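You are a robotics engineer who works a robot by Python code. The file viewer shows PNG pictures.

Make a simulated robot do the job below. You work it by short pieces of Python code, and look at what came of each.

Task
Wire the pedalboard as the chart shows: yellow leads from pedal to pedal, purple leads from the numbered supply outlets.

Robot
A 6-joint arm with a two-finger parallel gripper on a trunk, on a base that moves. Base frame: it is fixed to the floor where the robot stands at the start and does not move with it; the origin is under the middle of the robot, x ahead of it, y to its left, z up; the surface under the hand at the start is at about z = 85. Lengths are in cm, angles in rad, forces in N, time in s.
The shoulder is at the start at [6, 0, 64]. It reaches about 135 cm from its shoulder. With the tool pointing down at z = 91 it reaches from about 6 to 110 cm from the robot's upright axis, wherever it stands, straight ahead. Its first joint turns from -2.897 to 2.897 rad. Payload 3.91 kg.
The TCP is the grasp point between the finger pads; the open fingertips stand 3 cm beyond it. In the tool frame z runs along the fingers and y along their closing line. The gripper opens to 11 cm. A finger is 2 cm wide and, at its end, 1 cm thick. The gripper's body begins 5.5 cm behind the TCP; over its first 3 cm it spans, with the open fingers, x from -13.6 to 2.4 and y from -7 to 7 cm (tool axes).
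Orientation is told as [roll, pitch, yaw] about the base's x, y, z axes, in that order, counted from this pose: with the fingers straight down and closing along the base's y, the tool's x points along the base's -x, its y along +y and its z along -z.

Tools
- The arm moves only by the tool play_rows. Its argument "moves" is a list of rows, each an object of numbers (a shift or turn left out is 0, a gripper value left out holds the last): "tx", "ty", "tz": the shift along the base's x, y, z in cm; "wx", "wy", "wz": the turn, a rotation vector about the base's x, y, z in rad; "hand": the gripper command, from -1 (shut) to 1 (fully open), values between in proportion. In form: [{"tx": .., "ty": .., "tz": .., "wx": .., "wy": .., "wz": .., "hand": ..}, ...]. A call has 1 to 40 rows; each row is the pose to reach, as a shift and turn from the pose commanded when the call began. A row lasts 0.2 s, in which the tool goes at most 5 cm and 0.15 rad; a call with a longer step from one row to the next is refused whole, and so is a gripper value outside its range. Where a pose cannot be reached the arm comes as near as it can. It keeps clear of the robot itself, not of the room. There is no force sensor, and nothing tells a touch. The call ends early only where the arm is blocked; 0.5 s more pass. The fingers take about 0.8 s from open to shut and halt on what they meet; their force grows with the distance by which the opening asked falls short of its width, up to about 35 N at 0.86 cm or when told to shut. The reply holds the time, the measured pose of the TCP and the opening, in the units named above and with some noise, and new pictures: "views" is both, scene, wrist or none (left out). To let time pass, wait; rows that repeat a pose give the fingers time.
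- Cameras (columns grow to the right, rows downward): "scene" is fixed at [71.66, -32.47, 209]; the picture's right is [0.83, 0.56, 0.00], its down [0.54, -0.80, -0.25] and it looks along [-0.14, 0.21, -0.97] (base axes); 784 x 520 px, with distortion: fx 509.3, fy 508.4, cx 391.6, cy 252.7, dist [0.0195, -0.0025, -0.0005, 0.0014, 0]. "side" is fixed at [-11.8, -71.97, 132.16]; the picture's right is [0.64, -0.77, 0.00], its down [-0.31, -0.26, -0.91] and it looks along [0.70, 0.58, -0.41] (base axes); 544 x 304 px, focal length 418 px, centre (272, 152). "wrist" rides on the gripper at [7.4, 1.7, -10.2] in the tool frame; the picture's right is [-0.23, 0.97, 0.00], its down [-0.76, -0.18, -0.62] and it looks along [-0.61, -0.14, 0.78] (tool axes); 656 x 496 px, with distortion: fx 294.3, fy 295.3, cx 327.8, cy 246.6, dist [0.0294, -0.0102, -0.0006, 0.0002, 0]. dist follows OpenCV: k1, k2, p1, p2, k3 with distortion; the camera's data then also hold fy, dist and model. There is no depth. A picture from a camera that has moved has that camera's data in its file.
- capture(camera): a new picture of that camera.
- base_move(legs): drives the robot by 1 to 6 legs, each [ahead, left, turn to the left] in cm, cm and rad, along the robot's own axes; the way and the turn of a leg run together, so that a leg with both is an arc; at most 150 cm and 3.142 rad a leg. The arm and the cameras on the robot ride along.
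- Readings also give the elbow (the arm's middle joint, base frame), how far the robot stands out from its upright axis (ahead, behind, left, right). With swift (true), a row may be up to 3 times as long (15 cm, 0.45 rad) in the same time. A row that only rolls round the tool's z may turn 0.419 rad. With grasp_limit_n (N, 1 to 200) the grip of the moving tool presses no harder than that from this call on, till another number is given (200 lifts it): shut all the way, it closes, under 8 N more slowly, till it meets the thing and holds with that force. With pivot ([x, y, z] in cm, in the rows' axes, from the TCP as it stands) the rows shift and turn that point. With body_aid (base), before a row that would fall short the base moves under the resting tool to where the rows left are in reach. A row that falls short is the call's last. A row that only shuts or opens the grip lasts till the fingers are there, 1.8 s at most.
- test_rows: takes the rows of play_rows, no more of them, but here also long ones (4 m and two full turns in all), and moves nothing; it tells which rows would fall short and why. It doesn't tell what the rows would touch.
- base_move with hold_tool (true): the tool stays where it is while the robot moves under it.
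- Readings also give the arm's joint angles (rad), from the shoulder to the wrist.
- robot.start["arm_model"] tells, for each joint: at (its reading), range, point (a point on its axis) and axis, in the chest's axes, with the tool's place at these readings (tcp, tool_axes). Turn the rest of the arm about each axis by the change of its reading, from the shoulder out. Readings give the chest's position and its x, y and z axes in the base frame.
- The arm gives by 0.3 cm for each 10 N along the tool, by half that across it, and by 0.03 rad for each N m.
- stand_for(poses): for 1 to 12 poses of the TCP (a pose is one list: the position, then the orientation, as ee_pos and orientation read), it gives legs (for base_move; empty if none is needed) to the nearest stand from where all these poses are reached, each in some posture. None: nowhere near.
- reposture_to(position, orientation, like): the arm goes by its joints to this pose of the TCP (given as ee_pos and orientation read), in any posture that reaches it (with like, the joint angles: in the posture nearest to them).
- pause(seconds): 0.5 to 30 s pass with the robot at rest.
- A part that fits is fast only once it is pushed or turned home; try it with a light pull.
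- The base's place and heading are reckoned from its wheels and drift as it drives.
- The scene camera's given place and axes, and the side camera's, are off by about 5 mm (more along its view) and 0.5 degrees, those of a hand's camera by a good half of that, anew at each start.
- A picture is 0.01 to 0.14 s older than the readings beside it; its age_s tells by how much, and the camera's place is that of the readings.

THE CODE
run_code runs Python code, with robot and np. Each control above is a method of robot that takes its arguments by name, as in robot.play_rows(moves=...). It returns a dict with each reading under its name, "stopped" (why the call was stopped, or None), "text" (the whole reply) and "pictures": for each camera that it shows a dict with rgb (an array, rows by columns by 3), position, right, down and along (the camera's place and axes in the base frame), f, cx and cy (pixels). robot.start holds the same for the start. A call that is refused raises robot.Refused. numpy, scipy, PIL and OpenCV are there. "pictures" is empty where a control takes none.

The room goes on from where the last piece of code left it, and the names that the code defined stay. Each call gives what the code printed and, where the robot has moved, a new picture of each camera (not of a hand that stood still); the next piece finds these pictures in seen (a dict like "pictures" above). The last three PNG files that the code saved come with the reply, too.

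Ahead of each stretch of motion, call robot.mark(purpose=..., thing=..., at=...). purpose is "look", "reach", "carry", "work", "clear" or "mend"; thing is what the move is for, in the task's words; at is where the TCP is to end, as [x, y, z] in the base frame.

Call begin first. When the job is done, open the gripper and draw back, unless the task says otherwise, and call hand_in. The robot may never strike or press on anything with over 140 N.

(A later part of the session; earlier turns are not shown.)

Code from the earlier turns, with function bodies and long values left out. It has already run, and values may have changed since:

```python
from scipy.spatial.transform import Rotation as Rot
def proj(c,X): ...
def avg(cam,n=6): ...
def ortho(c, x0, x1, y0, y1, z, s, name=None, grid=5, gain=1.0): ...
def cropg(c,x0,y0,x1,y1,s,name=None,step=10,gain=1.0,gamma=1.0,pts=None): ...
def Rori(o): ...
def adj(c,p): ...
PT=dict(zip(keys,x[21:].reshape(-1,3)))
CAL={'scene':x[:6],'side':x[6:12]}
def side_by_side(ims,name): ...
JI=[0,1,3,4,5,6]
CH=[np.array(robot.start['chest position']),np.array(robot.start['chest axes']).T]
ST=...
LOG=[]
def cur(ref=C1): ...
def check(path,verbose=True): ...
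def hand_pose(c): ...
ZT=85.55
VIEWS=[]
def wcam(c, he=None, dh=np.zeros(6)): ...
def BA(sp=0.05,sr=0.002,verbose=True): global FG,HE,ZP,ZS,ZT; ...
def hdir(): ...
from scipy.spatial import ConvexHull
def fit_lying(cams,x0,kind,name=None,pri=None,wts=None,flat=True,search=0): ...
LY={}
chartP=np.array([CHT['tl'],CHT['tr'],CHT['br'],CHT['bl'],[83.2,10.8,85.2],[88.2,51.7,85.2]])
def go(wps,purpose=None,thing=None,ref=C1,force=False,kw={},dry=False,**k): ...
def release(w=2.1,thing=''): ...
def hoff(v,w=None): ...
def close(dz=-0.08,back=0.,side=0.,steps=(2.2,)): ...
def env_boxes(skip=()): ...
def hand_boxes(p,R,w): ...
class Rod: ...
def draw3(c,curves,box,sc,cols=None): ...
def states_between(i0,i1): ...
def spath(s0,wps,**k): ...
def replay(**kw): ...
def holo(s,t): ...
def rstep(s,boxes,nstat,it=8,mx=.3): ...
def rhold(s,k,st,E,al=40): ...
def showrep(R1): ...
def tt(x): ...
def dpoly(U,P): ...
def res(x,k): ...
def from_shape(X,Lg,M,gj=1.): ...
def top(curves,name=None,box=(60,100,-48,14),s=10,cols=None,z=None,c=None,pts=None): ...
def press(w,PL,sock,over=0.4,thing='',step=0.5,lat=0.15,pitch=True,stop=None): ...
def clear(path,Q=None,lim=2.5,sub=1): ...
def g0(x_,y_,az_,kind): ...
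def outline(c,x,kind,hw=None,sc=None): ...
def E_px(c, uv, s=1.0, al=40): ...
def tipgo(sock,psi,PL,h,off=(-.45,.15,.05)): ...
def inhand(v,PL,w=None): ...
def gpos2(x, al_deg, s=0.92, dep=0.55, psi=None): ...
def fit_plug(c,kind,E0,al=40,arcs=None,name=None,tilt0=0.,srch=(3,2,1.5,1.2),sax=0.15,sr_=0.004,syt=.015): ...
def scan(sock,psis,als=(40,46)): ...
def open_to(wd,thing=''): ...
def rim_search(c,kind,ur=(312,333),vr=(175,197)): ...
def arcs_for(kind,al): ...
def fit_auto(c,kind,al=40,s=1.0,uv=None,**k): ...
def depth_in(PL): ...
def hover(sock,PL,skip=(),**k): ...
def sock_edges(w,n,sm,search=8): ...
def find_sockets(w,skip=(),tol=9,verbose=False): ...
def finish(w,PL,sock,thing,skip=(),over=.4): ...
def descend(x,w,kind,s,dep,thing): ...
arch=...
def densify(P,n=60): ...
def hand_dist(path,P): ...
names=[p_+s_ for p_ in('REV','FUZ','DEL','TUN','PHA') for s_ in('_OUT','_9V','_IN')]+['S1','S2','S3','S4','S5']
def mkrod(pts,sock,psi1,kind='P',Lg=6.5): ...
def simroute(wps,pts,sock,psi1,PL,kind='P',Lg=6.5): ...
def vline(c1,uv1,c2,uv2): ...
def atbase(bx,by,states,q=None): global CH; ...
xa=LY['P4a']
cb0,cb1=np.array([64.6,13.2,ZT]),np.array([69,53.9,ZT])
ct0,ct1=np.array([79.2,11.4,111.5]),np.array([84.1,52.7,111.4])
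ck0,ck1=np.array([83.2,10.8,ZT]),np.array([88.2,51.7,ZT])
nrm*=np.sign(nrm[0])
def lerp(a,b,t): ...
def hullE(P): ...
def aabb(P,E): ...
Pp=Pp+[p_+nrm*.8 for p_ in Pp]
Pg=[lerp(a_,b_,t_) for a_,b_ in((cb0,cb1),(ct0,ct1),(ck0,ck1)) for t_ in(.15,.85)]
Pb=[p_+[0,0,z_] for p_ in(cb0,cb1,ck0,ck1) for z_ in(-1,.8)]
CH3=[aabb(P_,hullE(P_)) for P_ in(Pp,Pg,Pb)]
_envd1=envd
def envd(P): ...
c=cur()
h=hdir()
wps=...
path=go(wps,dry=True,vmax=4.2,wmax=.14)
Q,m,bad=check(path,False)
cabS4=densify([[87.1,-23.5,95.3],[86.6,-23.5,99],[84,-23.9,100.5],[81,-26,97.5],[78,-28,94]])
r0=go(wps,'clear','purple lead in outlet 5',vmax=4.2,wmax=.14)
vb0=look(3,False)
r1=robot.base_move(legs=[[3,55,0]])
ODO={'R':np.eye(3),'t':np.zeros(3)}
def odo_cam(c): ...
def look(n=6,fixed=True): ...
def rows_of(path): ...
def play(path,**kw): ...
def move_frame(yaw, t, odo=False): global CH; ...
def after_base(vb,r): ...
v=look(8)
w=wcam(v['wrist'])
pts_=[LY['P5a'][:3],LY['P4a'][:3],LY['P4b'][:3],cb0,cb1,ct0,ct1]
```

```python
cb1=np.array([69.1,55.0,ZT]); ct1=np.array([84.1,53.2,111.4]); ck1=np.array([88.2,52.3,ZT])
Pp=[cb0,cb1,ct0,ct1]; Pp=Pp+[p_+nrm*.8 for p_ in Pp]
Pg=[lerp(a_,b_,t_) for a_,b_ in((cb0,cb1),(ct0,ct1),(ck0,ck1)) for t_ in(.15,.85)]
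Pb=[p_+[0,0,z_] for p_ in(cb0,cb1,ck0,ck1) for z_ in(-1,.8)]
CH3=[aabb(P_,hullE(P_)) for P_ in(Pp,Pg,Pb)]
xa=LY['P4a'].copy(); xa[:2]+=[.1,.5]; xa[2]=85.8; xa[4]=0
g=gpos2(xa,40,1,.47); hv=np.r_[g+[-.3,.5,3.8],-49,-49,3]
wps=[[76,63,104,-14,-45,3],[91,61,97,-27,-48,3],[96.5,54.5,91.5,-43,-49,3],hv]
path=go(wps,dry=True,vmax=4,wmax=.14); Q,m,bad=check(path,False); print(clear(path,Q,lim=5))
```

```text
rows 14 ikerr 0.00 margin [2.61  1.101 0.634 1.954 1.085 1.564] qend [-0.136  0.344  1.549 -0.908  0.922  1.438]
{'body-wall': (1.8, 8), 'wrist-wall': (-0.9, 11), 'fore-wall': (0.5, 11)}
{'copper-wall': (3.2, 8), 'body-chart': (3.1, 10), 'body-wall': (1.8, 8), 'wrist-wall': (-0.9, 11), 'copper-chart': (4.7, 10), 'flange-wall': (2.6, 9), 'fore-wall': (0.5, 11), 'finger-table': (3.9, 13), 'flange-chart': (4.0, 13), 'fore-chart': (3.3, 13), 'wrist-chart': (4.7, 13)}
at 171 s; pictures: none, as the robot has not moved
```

```python
hv=np.r_[g+[-.3,.5,3.8],-46,-49,3]
wps=[[76,61.5,102,-8,-46,3],[92,60.5,95.5,-12,-49,3],[97.3,55.5,91.3,-30,-49,3],hv]
path=go(wps,dry=True,vmax=4,wmax=.14); Q,m,bad=check(path,False); cl=clear(path,Q,lim=5); print(cl)
if min(v_[0] for v_ in cl.values())>1.3:
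    go(wps,'reach','purple lead for FUZZ 9V',vmax=4,wmax=.14)
    v=look(8); w=wcam(v['wrist']); print(hoff(v,w))
    x=fit_lying([w],xa,'P','a.png')
```

```text
rows 15 ikerr 0.01 margin [2.64  1.098 0.626 1.959 1.1   1.603] qend [-0.13   0.332  1.567 -0.903  0.875  1.399]
{'body-chart': (1.3, 8), 'wrist-wall': (1.8, 11)}
{'finger-chart': (4.3, 5), 'copper-chart': (4.3, 6), 'body-chart': (1.3, 8), 'copper-wall': (4.6, 8), 'body-wall': (4.4, 8), 'flange-chart': (3.5, 14), 'wrist-chart': (3.3, 9), 'fore-chart': (3.0, 13), 'wrist-wall': (1.8, 11), 'fore-wall': (3.2, 11), 'finger-table': (3.9, 14)}
at 171 s; pictures: none, as the robot has not moved
```

```python
wps=[[76,62.3,101.5,-7,-46,3],[92.5,61.6,94.5,-9,-49,3],[97.8,55.8,90.5,-28,-49,3],hv]
path=go(wps,dry=True,vmax=4,wmax=.14); Q,m,bad=check(path,False); cl=clear(path,Q,lim=5); print(cl)
if min(v_[0] for v_ in cl.values())>1.7:
    go(wps,'reach','purple lead for FUZZ 9V',vmax=4,wmax=.14)
    v=look(8); w=wcam(v['wrist']); print(hoff(v,w))
    x=fit_lying([w],xa,'P','a.png')
```

```text
rows 16 ikerr 0.01 margin [2.638 1.097 0.625 1.959 1.1   1.603] qend [-0.13   0.332  1.567 -0.903  0.875  1.399]
{'body-chart': (2.0, 8), 'wrist-wall': (2.2, 12)}
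{'copper-wall': (3.7, 9), 'body-chart': (2.0, 8), 'body-wall': (4.7, 9), 'wrist-chart': (3.3, 9), 'fore-chart': (3.0, 14), 'wrist-wall': (2.2, 12), 'flange-chart': (3.5, 15), 'fore-wall': (3.6, 12), 'finger-table': (3.9, 15)}
rows 16 ikerr 0.01 margin [2.638 1.097 0.625 1.959 1.1   1.603] qend [-0.13   0.332  1.567 -0.903  0.875  1.399]
{'body-chart': (2.0, 8), 'wrist-wall': (2.2, 12)}
t 174.5 ee-cmd [-0.274  0.279  0.017] dR [ 0.004 -0.006 -0.004] grip 2.98 q [-0.134  0.316  1.58  -0.908  0.873  1.412]
view 70 camTCP-cmd [-0.27   0.211  0.287] dR [ 0.002 -0.006 -0.004]
[-0.258  0.211  0.292]
plug [ 98.163  50.927  85.787 -40.404  -1.434]
at 175 s; pictures: scene, wrist, side, a.png
```

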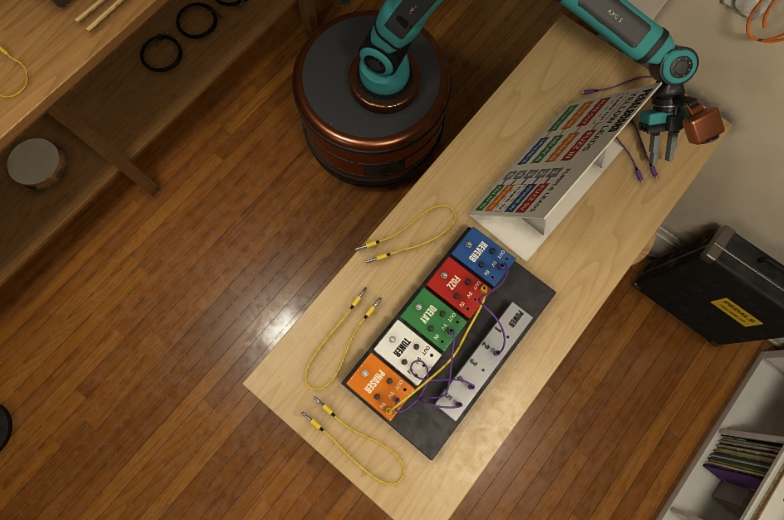

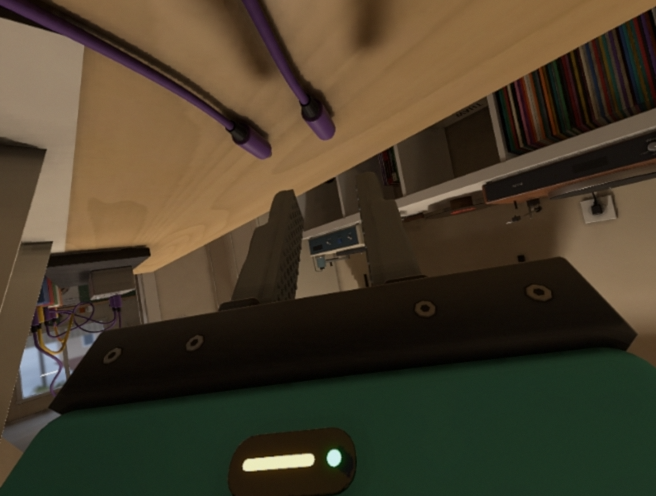

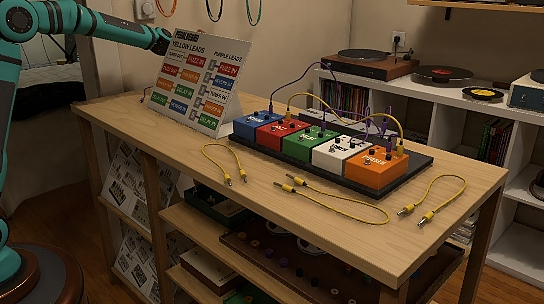

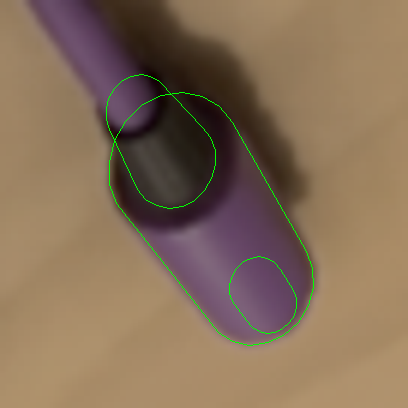

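```python
xx=x.copy(); xx[4]=0; xx[2]=ZT+.565
v2,im=descend(xx,w,'P',0.95,.47,'purple lead for FUZZ 9V')
side_by_side([im,cropg(v2['wrist'],240,120,420,260,4,gamma=.7,step=20)],'a.png')
```

```text
d [ 0.806 -0.589 -4.112]
rows 4 ikerr 0.00 margin [2.734 1.697 0.967 1.916 1.14  1.542] qend [-0.121  0.363  1.599 -0.946  0.83   1.46 ]
{'finger-table': (-0.2, 3), 'fore-chart': (2.3, 3), 'cam-table': (2.2, 3)}
t 175.8 ee-cmd [-0.4    0.148  0.019] dR [ 0.002 -0.006 -0.005] grip 2.98 q [-0.126  0.346  1.616 -0.951  0.827  1.475]
view 71 camTCP-cmd [-0.282  0.16   0.113] dR [ 0.002 -0.004 -0.005]
at 176 s; pictures: scene, wrist, side, a.png
```

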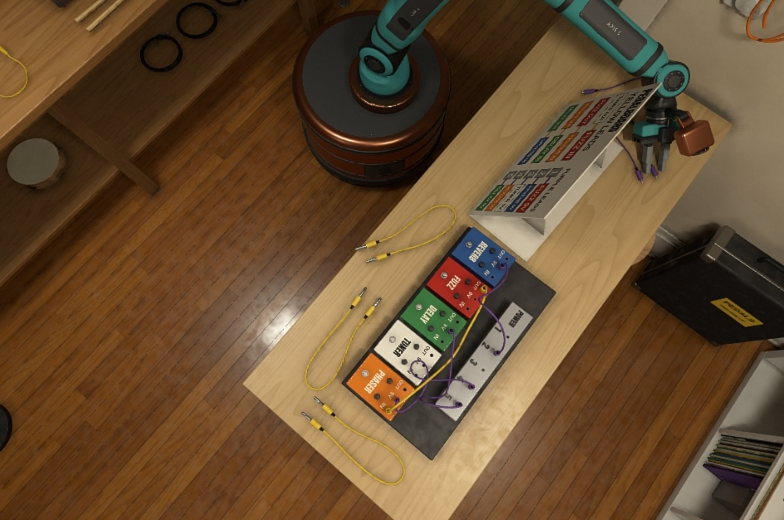

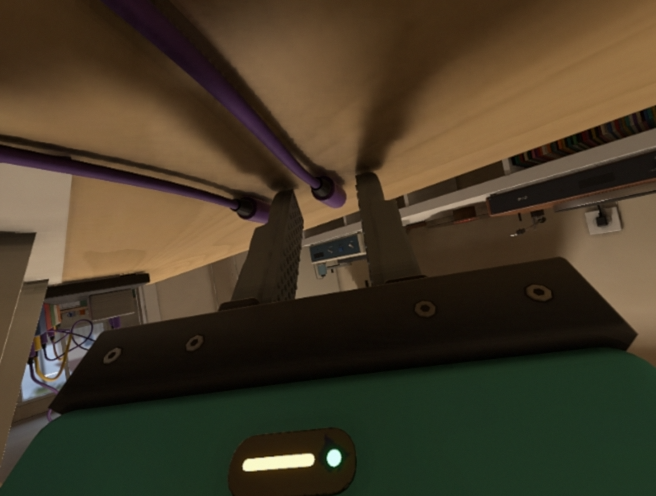

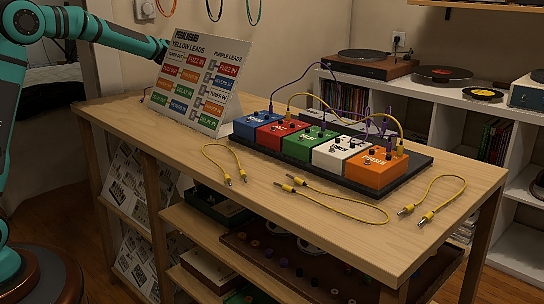

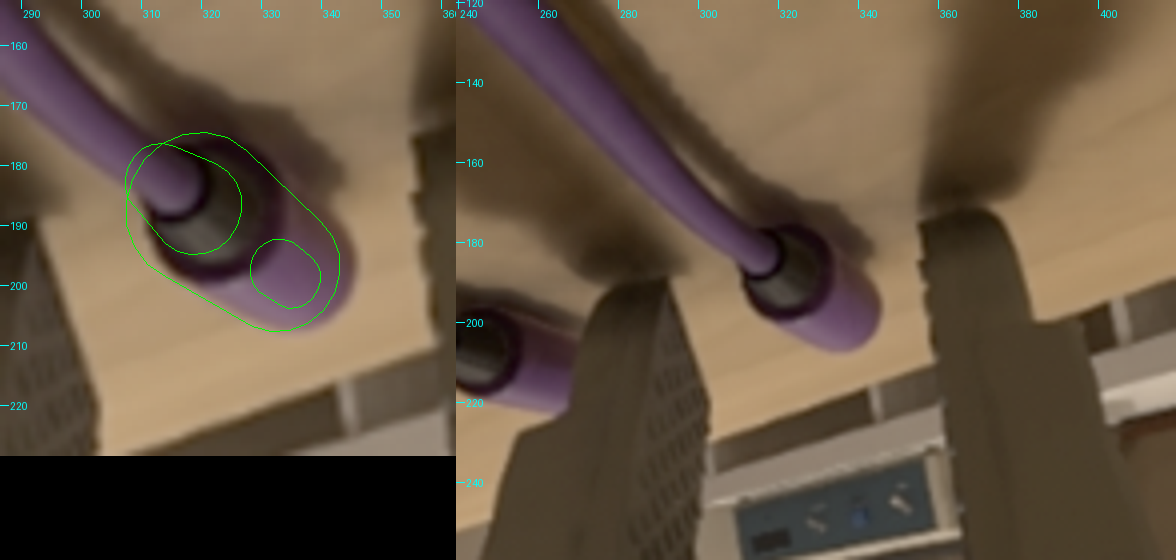

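```python
close(dz=0.0,side=0.1,steps=(2.2,1.6))
v=look(8); PL=fit_auto(v['wrist'],'P',al=41,s=.9,uv=(322.5,187.5),name='a.png'); print({k:PL[k] for k in ('tilt','tip','a')})
```

```text
t 177.4 ee-cmd [-0.322  0.279 -0.051] dR [ 0.001 -0.002 -0.005] grip 1.03 q [-0.126  0.347  1.614 -0.951  0.831  1.473]
view 72 camTCP-cmd [-0.304  0.159  0.112] dR [-0.001 -0.002 -0.005]
E [1.094 0.003 2.025] axial 0.10 tilt -0.8 ytilt -0.1 tip [-1.164 -0.003  4.7  ] {'front': (20, 0.09), 'rear': (54, 0.12), 'base': (25, 0.12)}
start (322.5, 187.5) corner ahead of rear face 0.80, axis above corner 0.56
{'tilt': np.float64(-0.8298372180915579), 'tip': array([-1.164, -0.003,  4.7  ]), 'a': array([-0.645, -0.002,  0.764])}
at 177 s; pictures: scene, wrist, side, a.png
```

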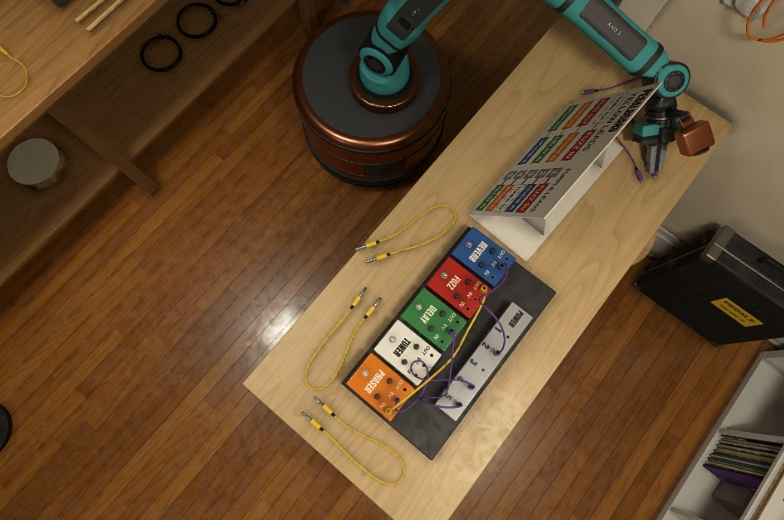

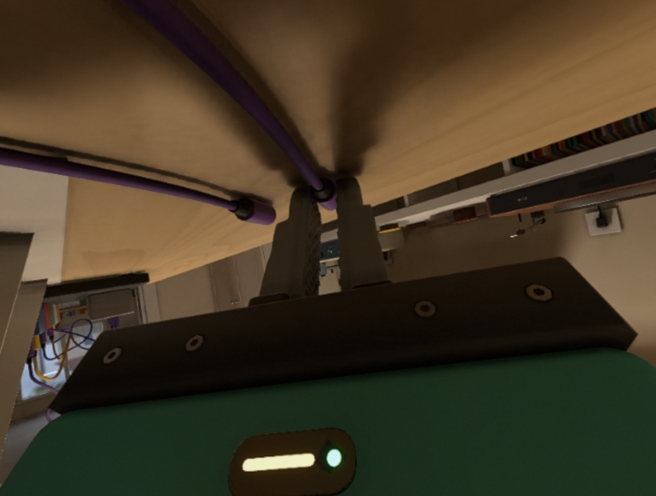

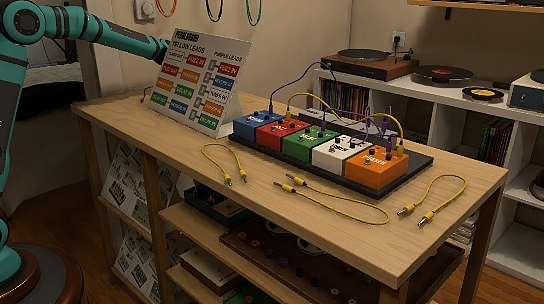

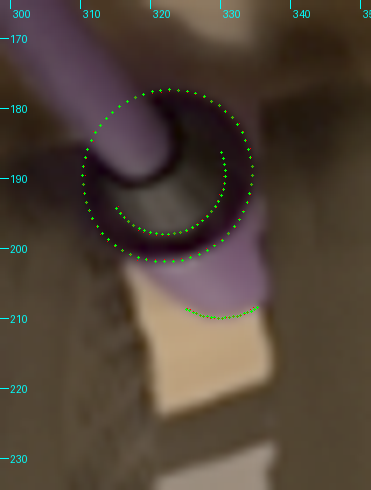

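```python
c=cur()
wps=[np.r_[c[:3]+[-.3,.6,4.5],-43,-47,0],[96.5,56.5,103,-22,-32,0],[92,60,119,-12,-10,0]]
path=go(wps,dry=True,vmax=3.4,wmax=.13); Q,m,bad=check(path,False); cl=clear(path,Q,lim=5); print(cl)
if min(v_[0] for k_,v_ in cl.items() if 'table' not in k_)>1.5:
    go(wps,'carry','purple lead for FUZZ 9V',vmax=3.4,wmax=.13)
    v=look(4)
    side_by_side([cropg(v['scene'],560,0,784,230,4,gamma=.8,step=20),cropg(v['side'],110,0,260,150,6,gamma=.7,step=20)],'a.png')
```

```text
rows 13 ikerr 0.00 margin [2.742 1.532 0.528 1.944 0.123 1.581] qend [-0.085  0.527  0.563 -0.051  1.884  0.267]
{'finger-table': (1.0, 0), 'fore-chart': (2.1, 4), 'wrist-wall': (1.7, 2), 'wrist-chart': (1.7, 4), 'body-chart': (0.6, 5), 'flange-chart': (2.5, 5), 'body-wall': (2.5, 12)}
{'body-chart': (0.6, 5), 'cam-table': (3.6, 0), 'finger-table': (1.0, 0), 'finger-chart': (4.8, 0), 'flange-chart': (2.5, 5), 'wrist-chart': (1.7, 4), 'wrist-wall': (1.7, 2), 'fore-chart': (2.1, 4), 'fore-wall': (3.1, 2), 'copper-chart': (4.7, 4), 'body-wall': (2.5, 12)}
at 177 s; pictures: none, as the robot has not moved
```

```python
wps=[np.r_[c[:3]+[.6,.4,4.0],-42,-46,0],[100,56.5,100.5,-22,-33,0],[98.5,59.5,111,-10,-24,0],[91,60,119,-7,-16,0]]
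path=go(wps,dry=True,vmax=3.4,wmax=.13); Q,m,bad=check(path,False); cl=clear(path,Q,lim=5); print(cl)
if min(v_[0] for k_,v_ in cl.items() if 'table' not in k_)>1.7:
    go(wps,'carry','purple lead for FUZZ 9V',vmax=3.4,wmax=.13)
    v=look(4)
    side_by_side([cropg(v['scene'],560,0,784,230,4,gamma=.8,step=20),cropg(v['side'],110,0,260,150,6,gamma=.7,step=20)],'a.png')
```

```text
rows 14 ikerr 0.01 margin [2.745 1.611 0.723 1.957 0.312 1.599] qend [-0.088  0.414  0.758 -0.056  1.695  0.189]
{'finger-table': (1.0, 0), 'fore-chart': (1.6, 4), 'flange-chart': (2.2, 2), 'wrist-chart': (1.6, 4), 'wrist-wall': (2.4, 2), 'body-wall': (2.3, 9)}
{'body-chart': (3.5, 0), 'cam-table': (3.7, 0), 'finger-table': (1.0, 0), 'finger-chart': (5.0, 0), 'flange-chart': (2.2, 2), 'wrist-chart': (1.6, 4), 'wrist-wall': (2.4, 2), 'fore-chart': (1.6, 4), 'fore-wall': (3.8, 2), 'body-wall': (2.3, 9)}
at 177 s; pictures: none, as the robot has not moved
```

```python
wps=[np.r_[c[:3]+[.6,.7,4.0],-42,-46,0],[100,57.4,100.5,-22,-33,0],[98.5,59.5,111,-10,-24,0],[91,60,119,-7,-16,0]]
path=go(wps,dry=True,vmax=3.4,wmax=.13); Q,m,bad=check(path,False); cl=clear(path,Q,lim=5); print(cl)
if min(v_[0] for k_,v_ in cl.items() if 'table' not in k_)>1.7:
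    go(wps,'carry','purple lead for FUZZ 9V',vmax=3.4,wmax=.13)
    v=look(4)
    side_by_side([cropg(v['scene'],560,0,784,230,4,gamma=.8,step=20),cropg(v['side'],110,0,260,150,6,gamma=.7,step=20)],'a.png')
```

```text
rows 14 ikerr 0.01 margin [2.744 1.611 0.723 1.957 0.312 1.599] qend [-0.088  0.414  0.758 -0.056  1.695  0.189]
{'finger-table': (1.0, 0), 'fore-chart': (2.0, 3), 'wrist-wall': (1.8, 4), 'body-wall': (2.3, 8)}
{'body-chart': (3.5, 0), 'cam-table': (3.7, 0), 'finger-table': (1.0, 0), 'finger-chart': (5.0, 0), 'flange-chart': (2.8, 2), 'wrist-chart': (2.5, 3), 'wrist-wall': (1.8, 4), 'fore-chart': (2.0, 3), 'fore-wall': (3.2, 4), 'body-wall': (2.3, 8), 'cam-wall': (4.6, 6)}
rows 14 ikerr 0.01 margin [2.744 1.611 0.723 1.957 0.312 1.599] qend [-0.088  0.414  0.758 -0.056  1.695  0.189]
{'finger-table': (1.0, 0), 'fore-chart': (2.0, 3), 'wrist-wall': (1.8, 4), 'body-wall': (2.3, 8)}
t 180.7 ee-cmd [-0.233  0.266  0.171] dR [-0.001 -0.004 -0.007] grip 1.03 q [-0.094  0.393  0.784 -0.063  1.682  0.199]
view 73 camTCP-cmd [-0.127  0.357  0.284] dR [-0.004 -0.003 -0.007]
at 182 s; pictures: scene, wrist, side, a.png
```

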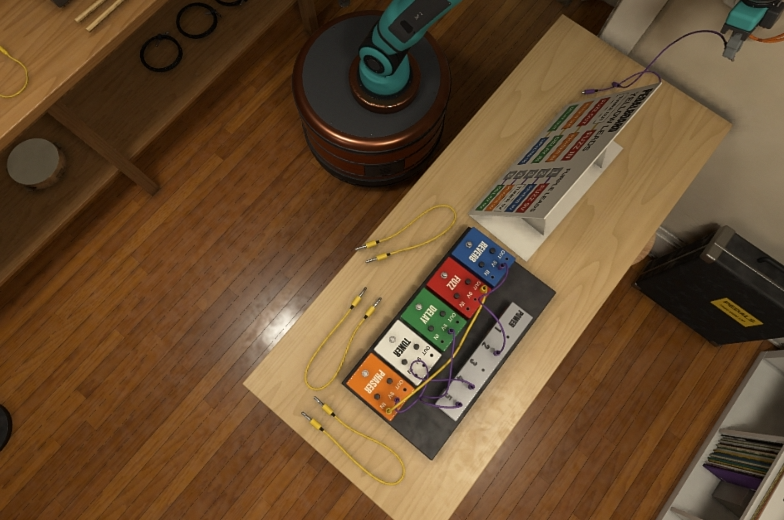

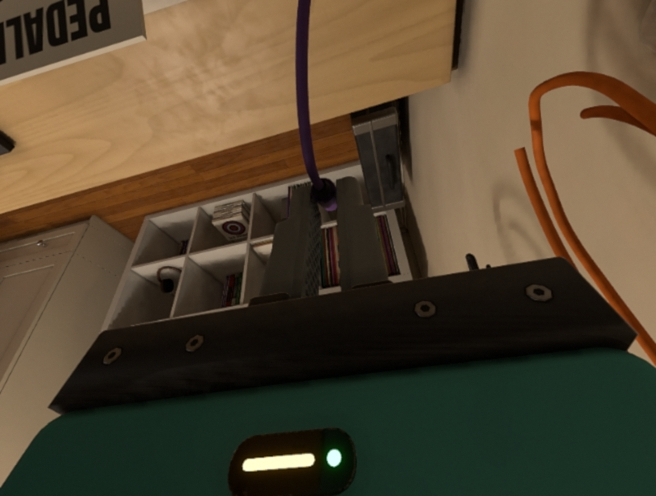

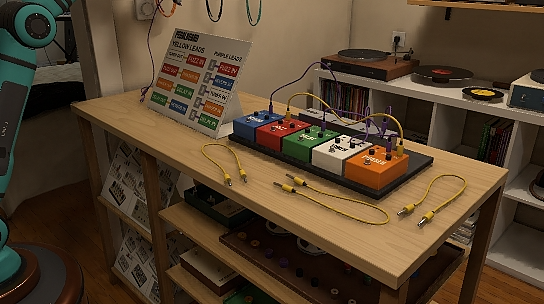

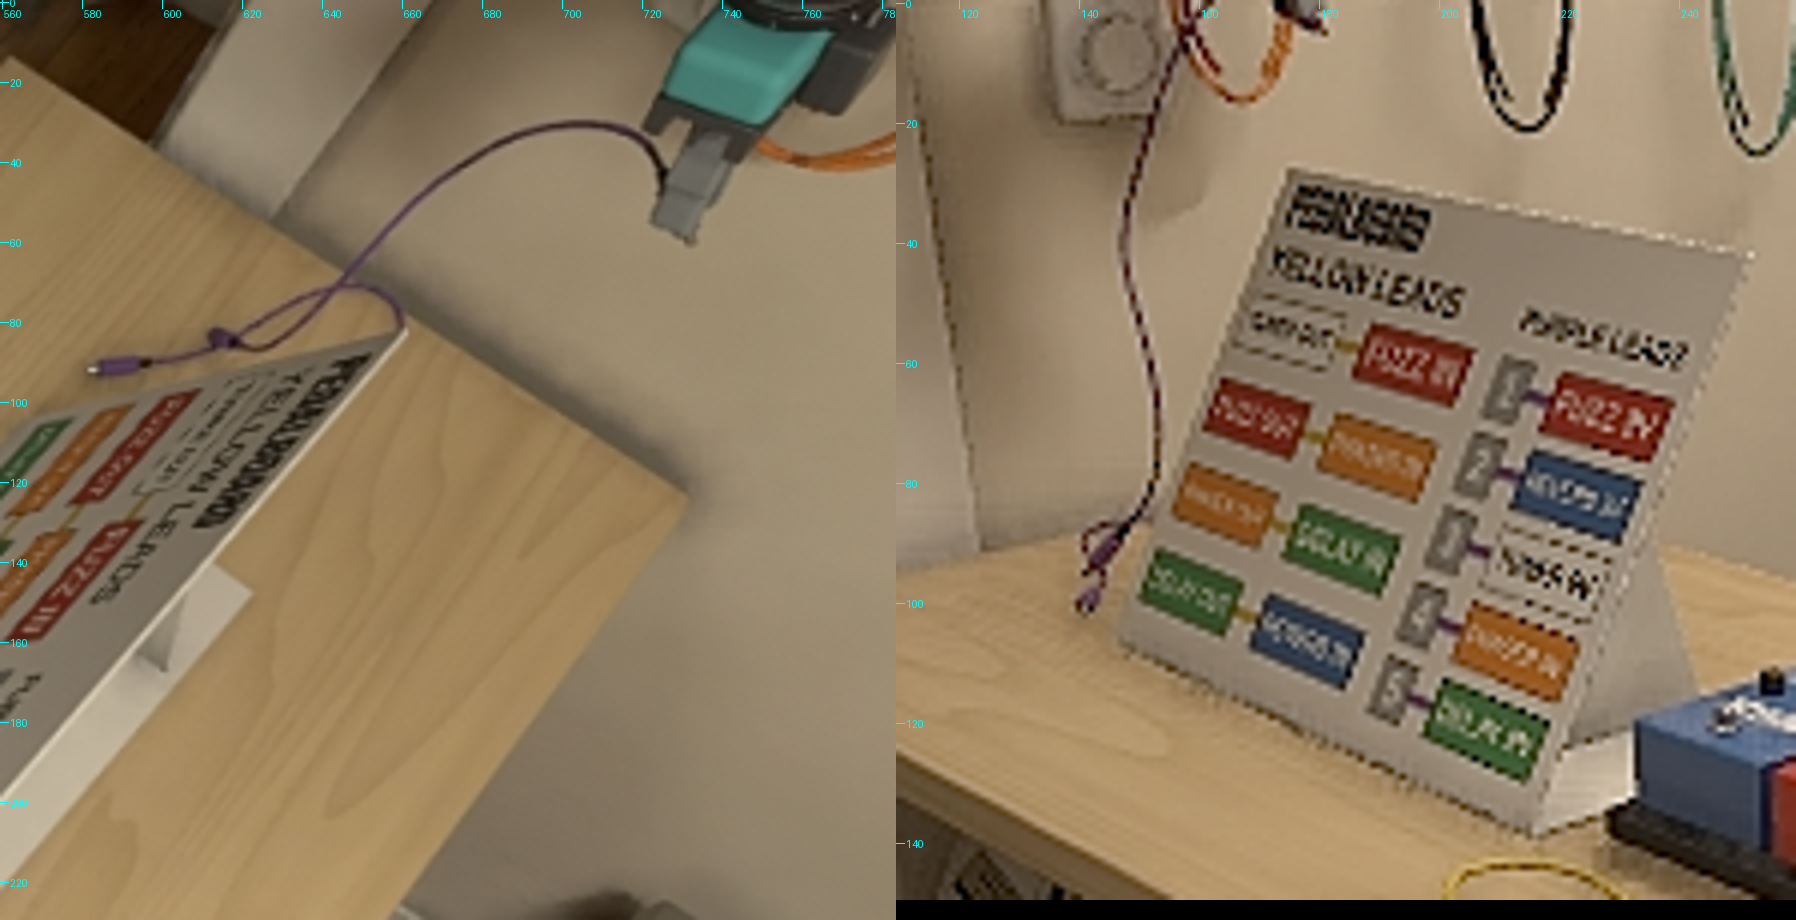

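```python
wps=[[78,58.5,120,-16,-16,0],[66.5,45,120,-45,-16,0],[61,20,120,-75,-15,0],[59.5,-4,119,-85,-12,0]]
go(wps,'carry','purple lead to FUZZ 9V',vmax=3.8,wmax=.13)
v=look(4)
side_by_side([ortho(v['scene'],42,85,-25,30,ZT+1,16,gain=1.15),cropg(v['side'],150,0,310,200,5,gamma=.8,step=20)],'a.png')
```

```text
rows 24 ikerr 0.01 margin [2.042 1.423 0.775 2.671 0.234 2.245] qend [ 0.82   0.352  0.848 -0.13   1.774  0.619]
{}
t 187.7 ee-cmd [-0.271  0.013 -0.042] dR [-0.002  0.003 -0.009] grip 1.03 q [ 0.822  0.333  0.867 -0.133  1.768  0.623]
view 74 camTCP-cmd [-0.083  0.111  0.056] dR [-0.004  0.005 -0.007]
at 188 s; pictures: scene, wrist, side, a.png
```

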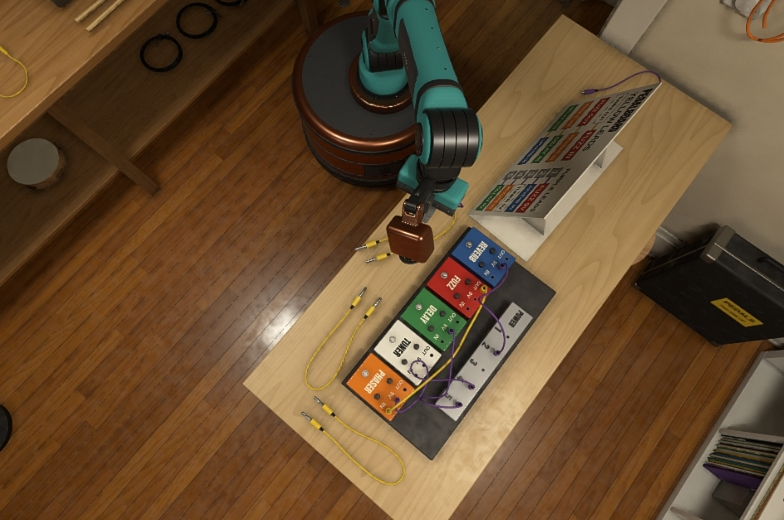

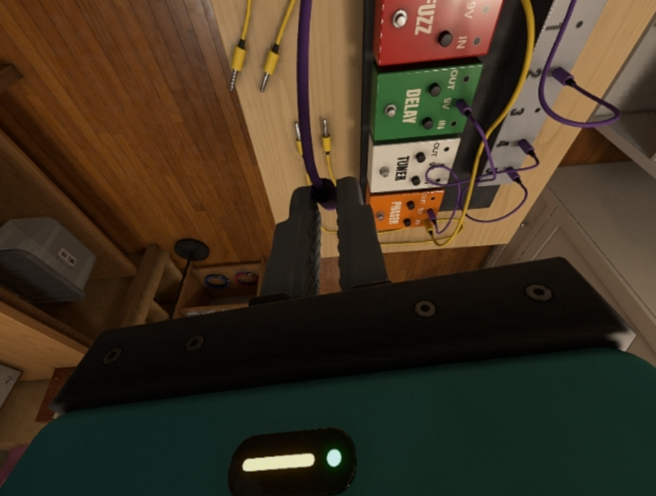

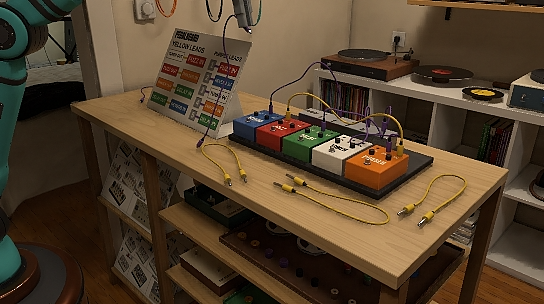

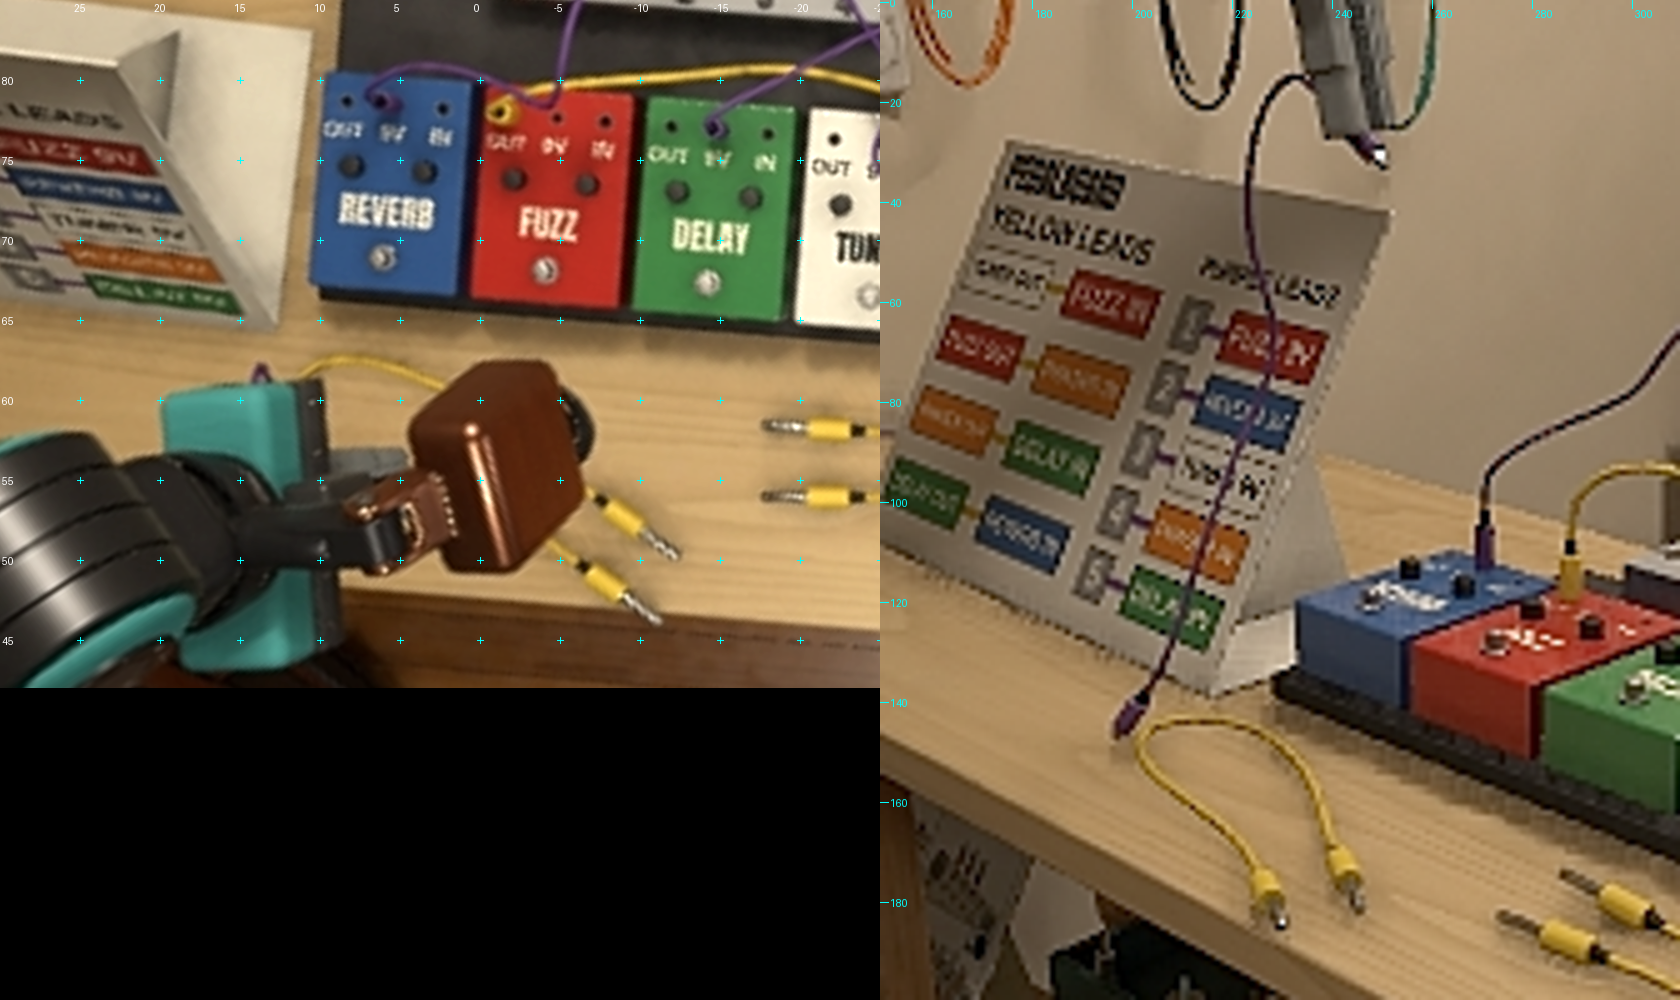

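```python
v=look(10); w=wcam(v['wrist'])
cropg(v['wrist'],360,0,600,240,5,'a.png',gamma=.8,step=20,pts=proj(w,[PT[n] for n in names]))
```

```text
view 75 camTCP-cmd [-0.083  0.111  0.056] dR [-0.004  0.005 -0.007]
at 188 s; pictures: a.png
```

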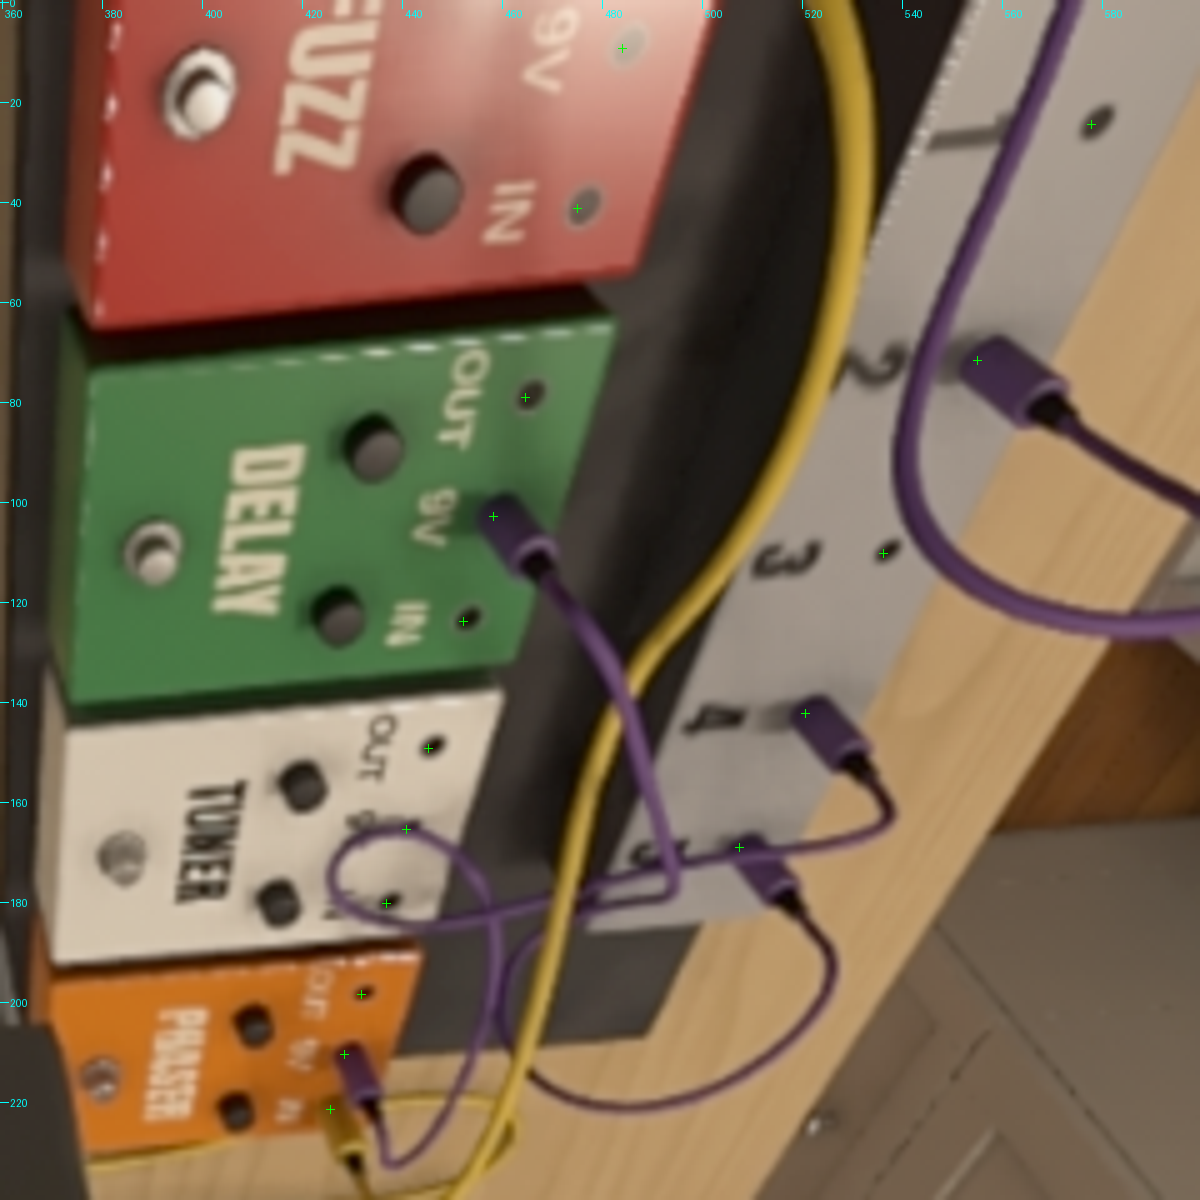

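```python
wps=[[60.5,-12.5,113,-100,8,0],[61,-16.5,107,-150,30,0],[63,-16,105,-205,38,0]]
go(wps,'carry','purple lead to FUZZ 9V',vmax=3.2,wmax=.14)
v=look(4)
side_by_side([ortho(v['scene'],42,85,-30,25,ZT+1,16,gain=1.15),cropg(v['side'],180,40,360,200,6,gamma=.8,step=20)],'a.png')
```

```text
rows 20 ikerr 0.01 margin [ 1.782  1.343  0.361  2.294 -0.159  0.56 ] qend [1.003 0.278 1.319 0.408 1.004 2.442]
{}
Traceback (most recent call last):
  File "code130", line 2, in <module>
    go(wps,'carry','purple lead to FUZZ 9V',vmax=3.2,wmax=.14)
    ~~^^^^^^^^^^^^^^^^^^^^^^^^^^^^^^^^^^^^^^^^^^^^^^^^^^^^^^^^
  File "code25", line 47, in go
    if (m.min()<0.0 or bad>0.3 or any(v[0]<-0.35 for v in cl.values())) and not force: raise RuntimeError('NOT MOVED')
                                                                                       ^^^^^^^^^^^^^^^^^^^^^^^^^^^^^^^
RuntimeError: NOT MOVED
at 188 s; pictures: none, as the robot has not moved
```

```python
wps=[[60.5,-12,113.5,-105,-6,0],[61,-16,108,-155,16,0],[63,-16,105,-205,36,0]]
path=go(wps,dry=True,vmax=3.2,wmax=.14); Q,m,bad=check(path,False); print(Q[:,4].round(2))
if m.min()>.05:
    go(wps,'carry','purple lead to FUZZ 9V',vmax=3.2,wmax=.14)
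    v=look(4)
    side_by_side([ortho(v['scene'],42,85,-30,25,ZT+1,16,gain=1.15),cropg(v['side'],180,40,360,200,6,gamma=.8,step=20)],'a.png')
```

```text
rows 19 ikerr 0.00 margin [1.831 1.452 0.568 2.454 0.057 0.535] qend [0.999 0.289 1.295 0.376 1.041 2.467]
{}
[1.78 1.8  1.83 1.87 1.91 1.94 1.95 1.94 1.92 1.87 1.8  1.71 1.62 1.52 1.41 1.3  1.18 1.09 1.04]
rows 19 ikerr 0.00 margin [1.831 1.452 0.568 2.454 0.057 0.535] qend [0.999 0.289 1.295 0.376 1.041 2.467]
{}
t 192.2 ee-cmd [-0.319  0.273 -0.039] dR [0.008 0.001 0.004] grip 1.03 q [1.002 0.274 1.307 0.384 1.047 2.459]
view 76 camTCP-cmd [-0.415  0.252  0.022] dR [0.009 0.001 0.002]
at 192 s; pictures: scene, wrist, side, a.png
```

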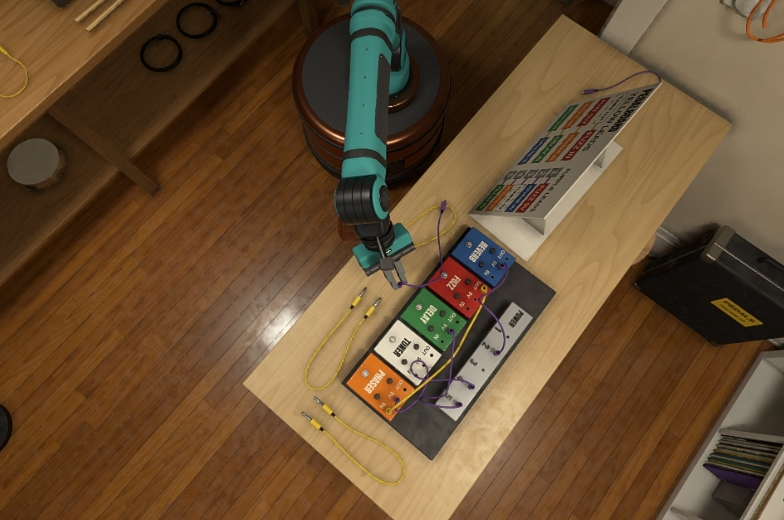

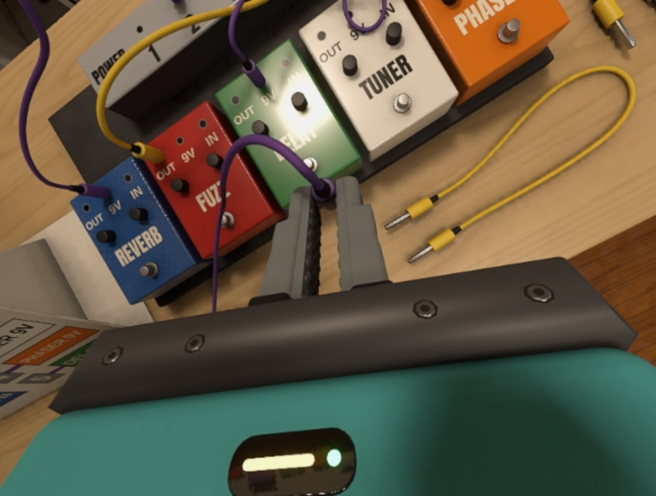

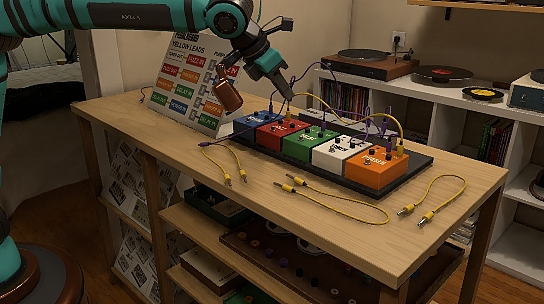

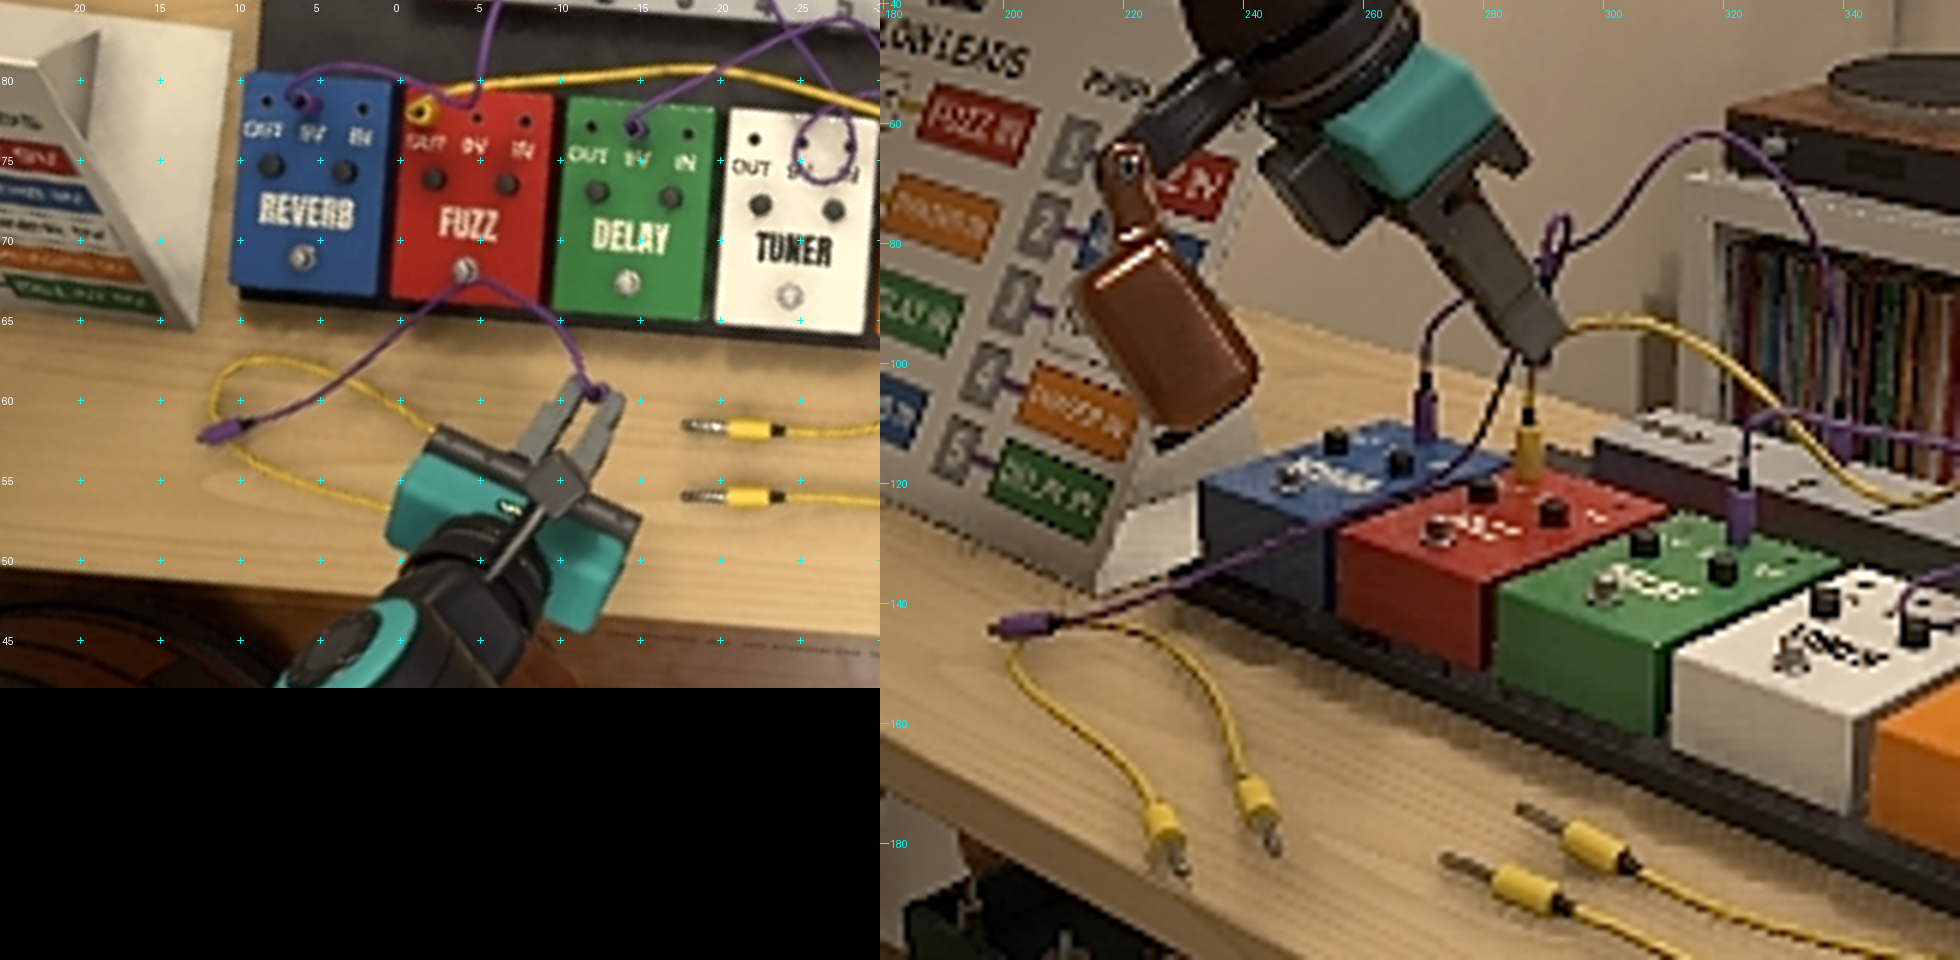

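```python
e=tipgo('FUZ_9V',-184,PL,1.3,off=(-.5,.25,.05)); print(e)
wps=[[68.5,-10.5,100,-196,39,0],[74.3,-6.8,96.6,-186,40,0],e]
path=go(wps,dry=True,vmax=2.8,wmax=.13); print(hand_dist(path,densify(arch)).min(1).round(1))
go(wps,'carry','purple lead to FUZZ 9V',vmax=2.8,wmax=.13)
v,w,PL=hover('FUZ_9V',PL,skip=['TUN_9V'])
side_by_side([ortho(v['scene'],42,95,-30,25,ZT+1,14,gain=1.15),cropg(v['side'],180,40,360,200,6,gamma=.8,step=20)],'b.png')
```

```text
[  78.422   -6.375   95.584 -184.      40.17     0.   ]
rows 10 ikerr 0.01 margin [1.871 1.695 1.124 2.272 0.982 0.552] qend [0.833 0.365 1.378 0.588 0.944 2.131]
{'finger-knobs': (1.8, 7), 'finger-plugs': (0.8, 9)}
[18.8 17.4 15.7 13.9 12.1 10.4  8.9  7.5  5.7  4.8]
rows 10 ikerr 0.01 margin [1.871 1.695 1.124 2.272 0.982 0.552] qend [0.833 0.365 1.378 0.588 0.944 2.131]
{'finger-knobs': (1.8, 7), 'finger-plugs': (0.8, 9)}
t 194.7 ee-cmd [-0.139  0.467 -0.151] dR [0.009 0.002 0.   ] grip 1.03 q [0.833 0.349 1.395 0.592 0.946 2.131]
view 77 camTCP-cmd [-0.308  0.357 -0.001] dR [0.007 0.004 0.001]
E [ 1.088 -0.006  2.009] axial -0.01 tilt -1.0 ytilt -0.1 tip [-1.16  -0.011  4.692] {'front': (19, 0.1), 'rear': (42, 0.3), 'base': (22, 0.11)}
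start [322.267 189.479] corner ahead of rear face 0.81, axis above corner 0.57
dh [-0.151 -0.077  0.051  0.001  0.001 -0.001] {'REV_IN': [-0.0, -0.0], 'FUZ_IN': [0.1, -0.0], 'DEL_OUT': [-0.0, -0.0], 'DEL_IN': [0.0, 0.0], 'S1': [-0.0, 0.0]}
tip-socket [0.021 0.071 1.299] axis [-0.001  0.009 -1.   ] hand-cmd at tip [-0.478  0.314  0.04 ]
at 195 s; pictures: scene, wrist, side, a.png, b.png
```

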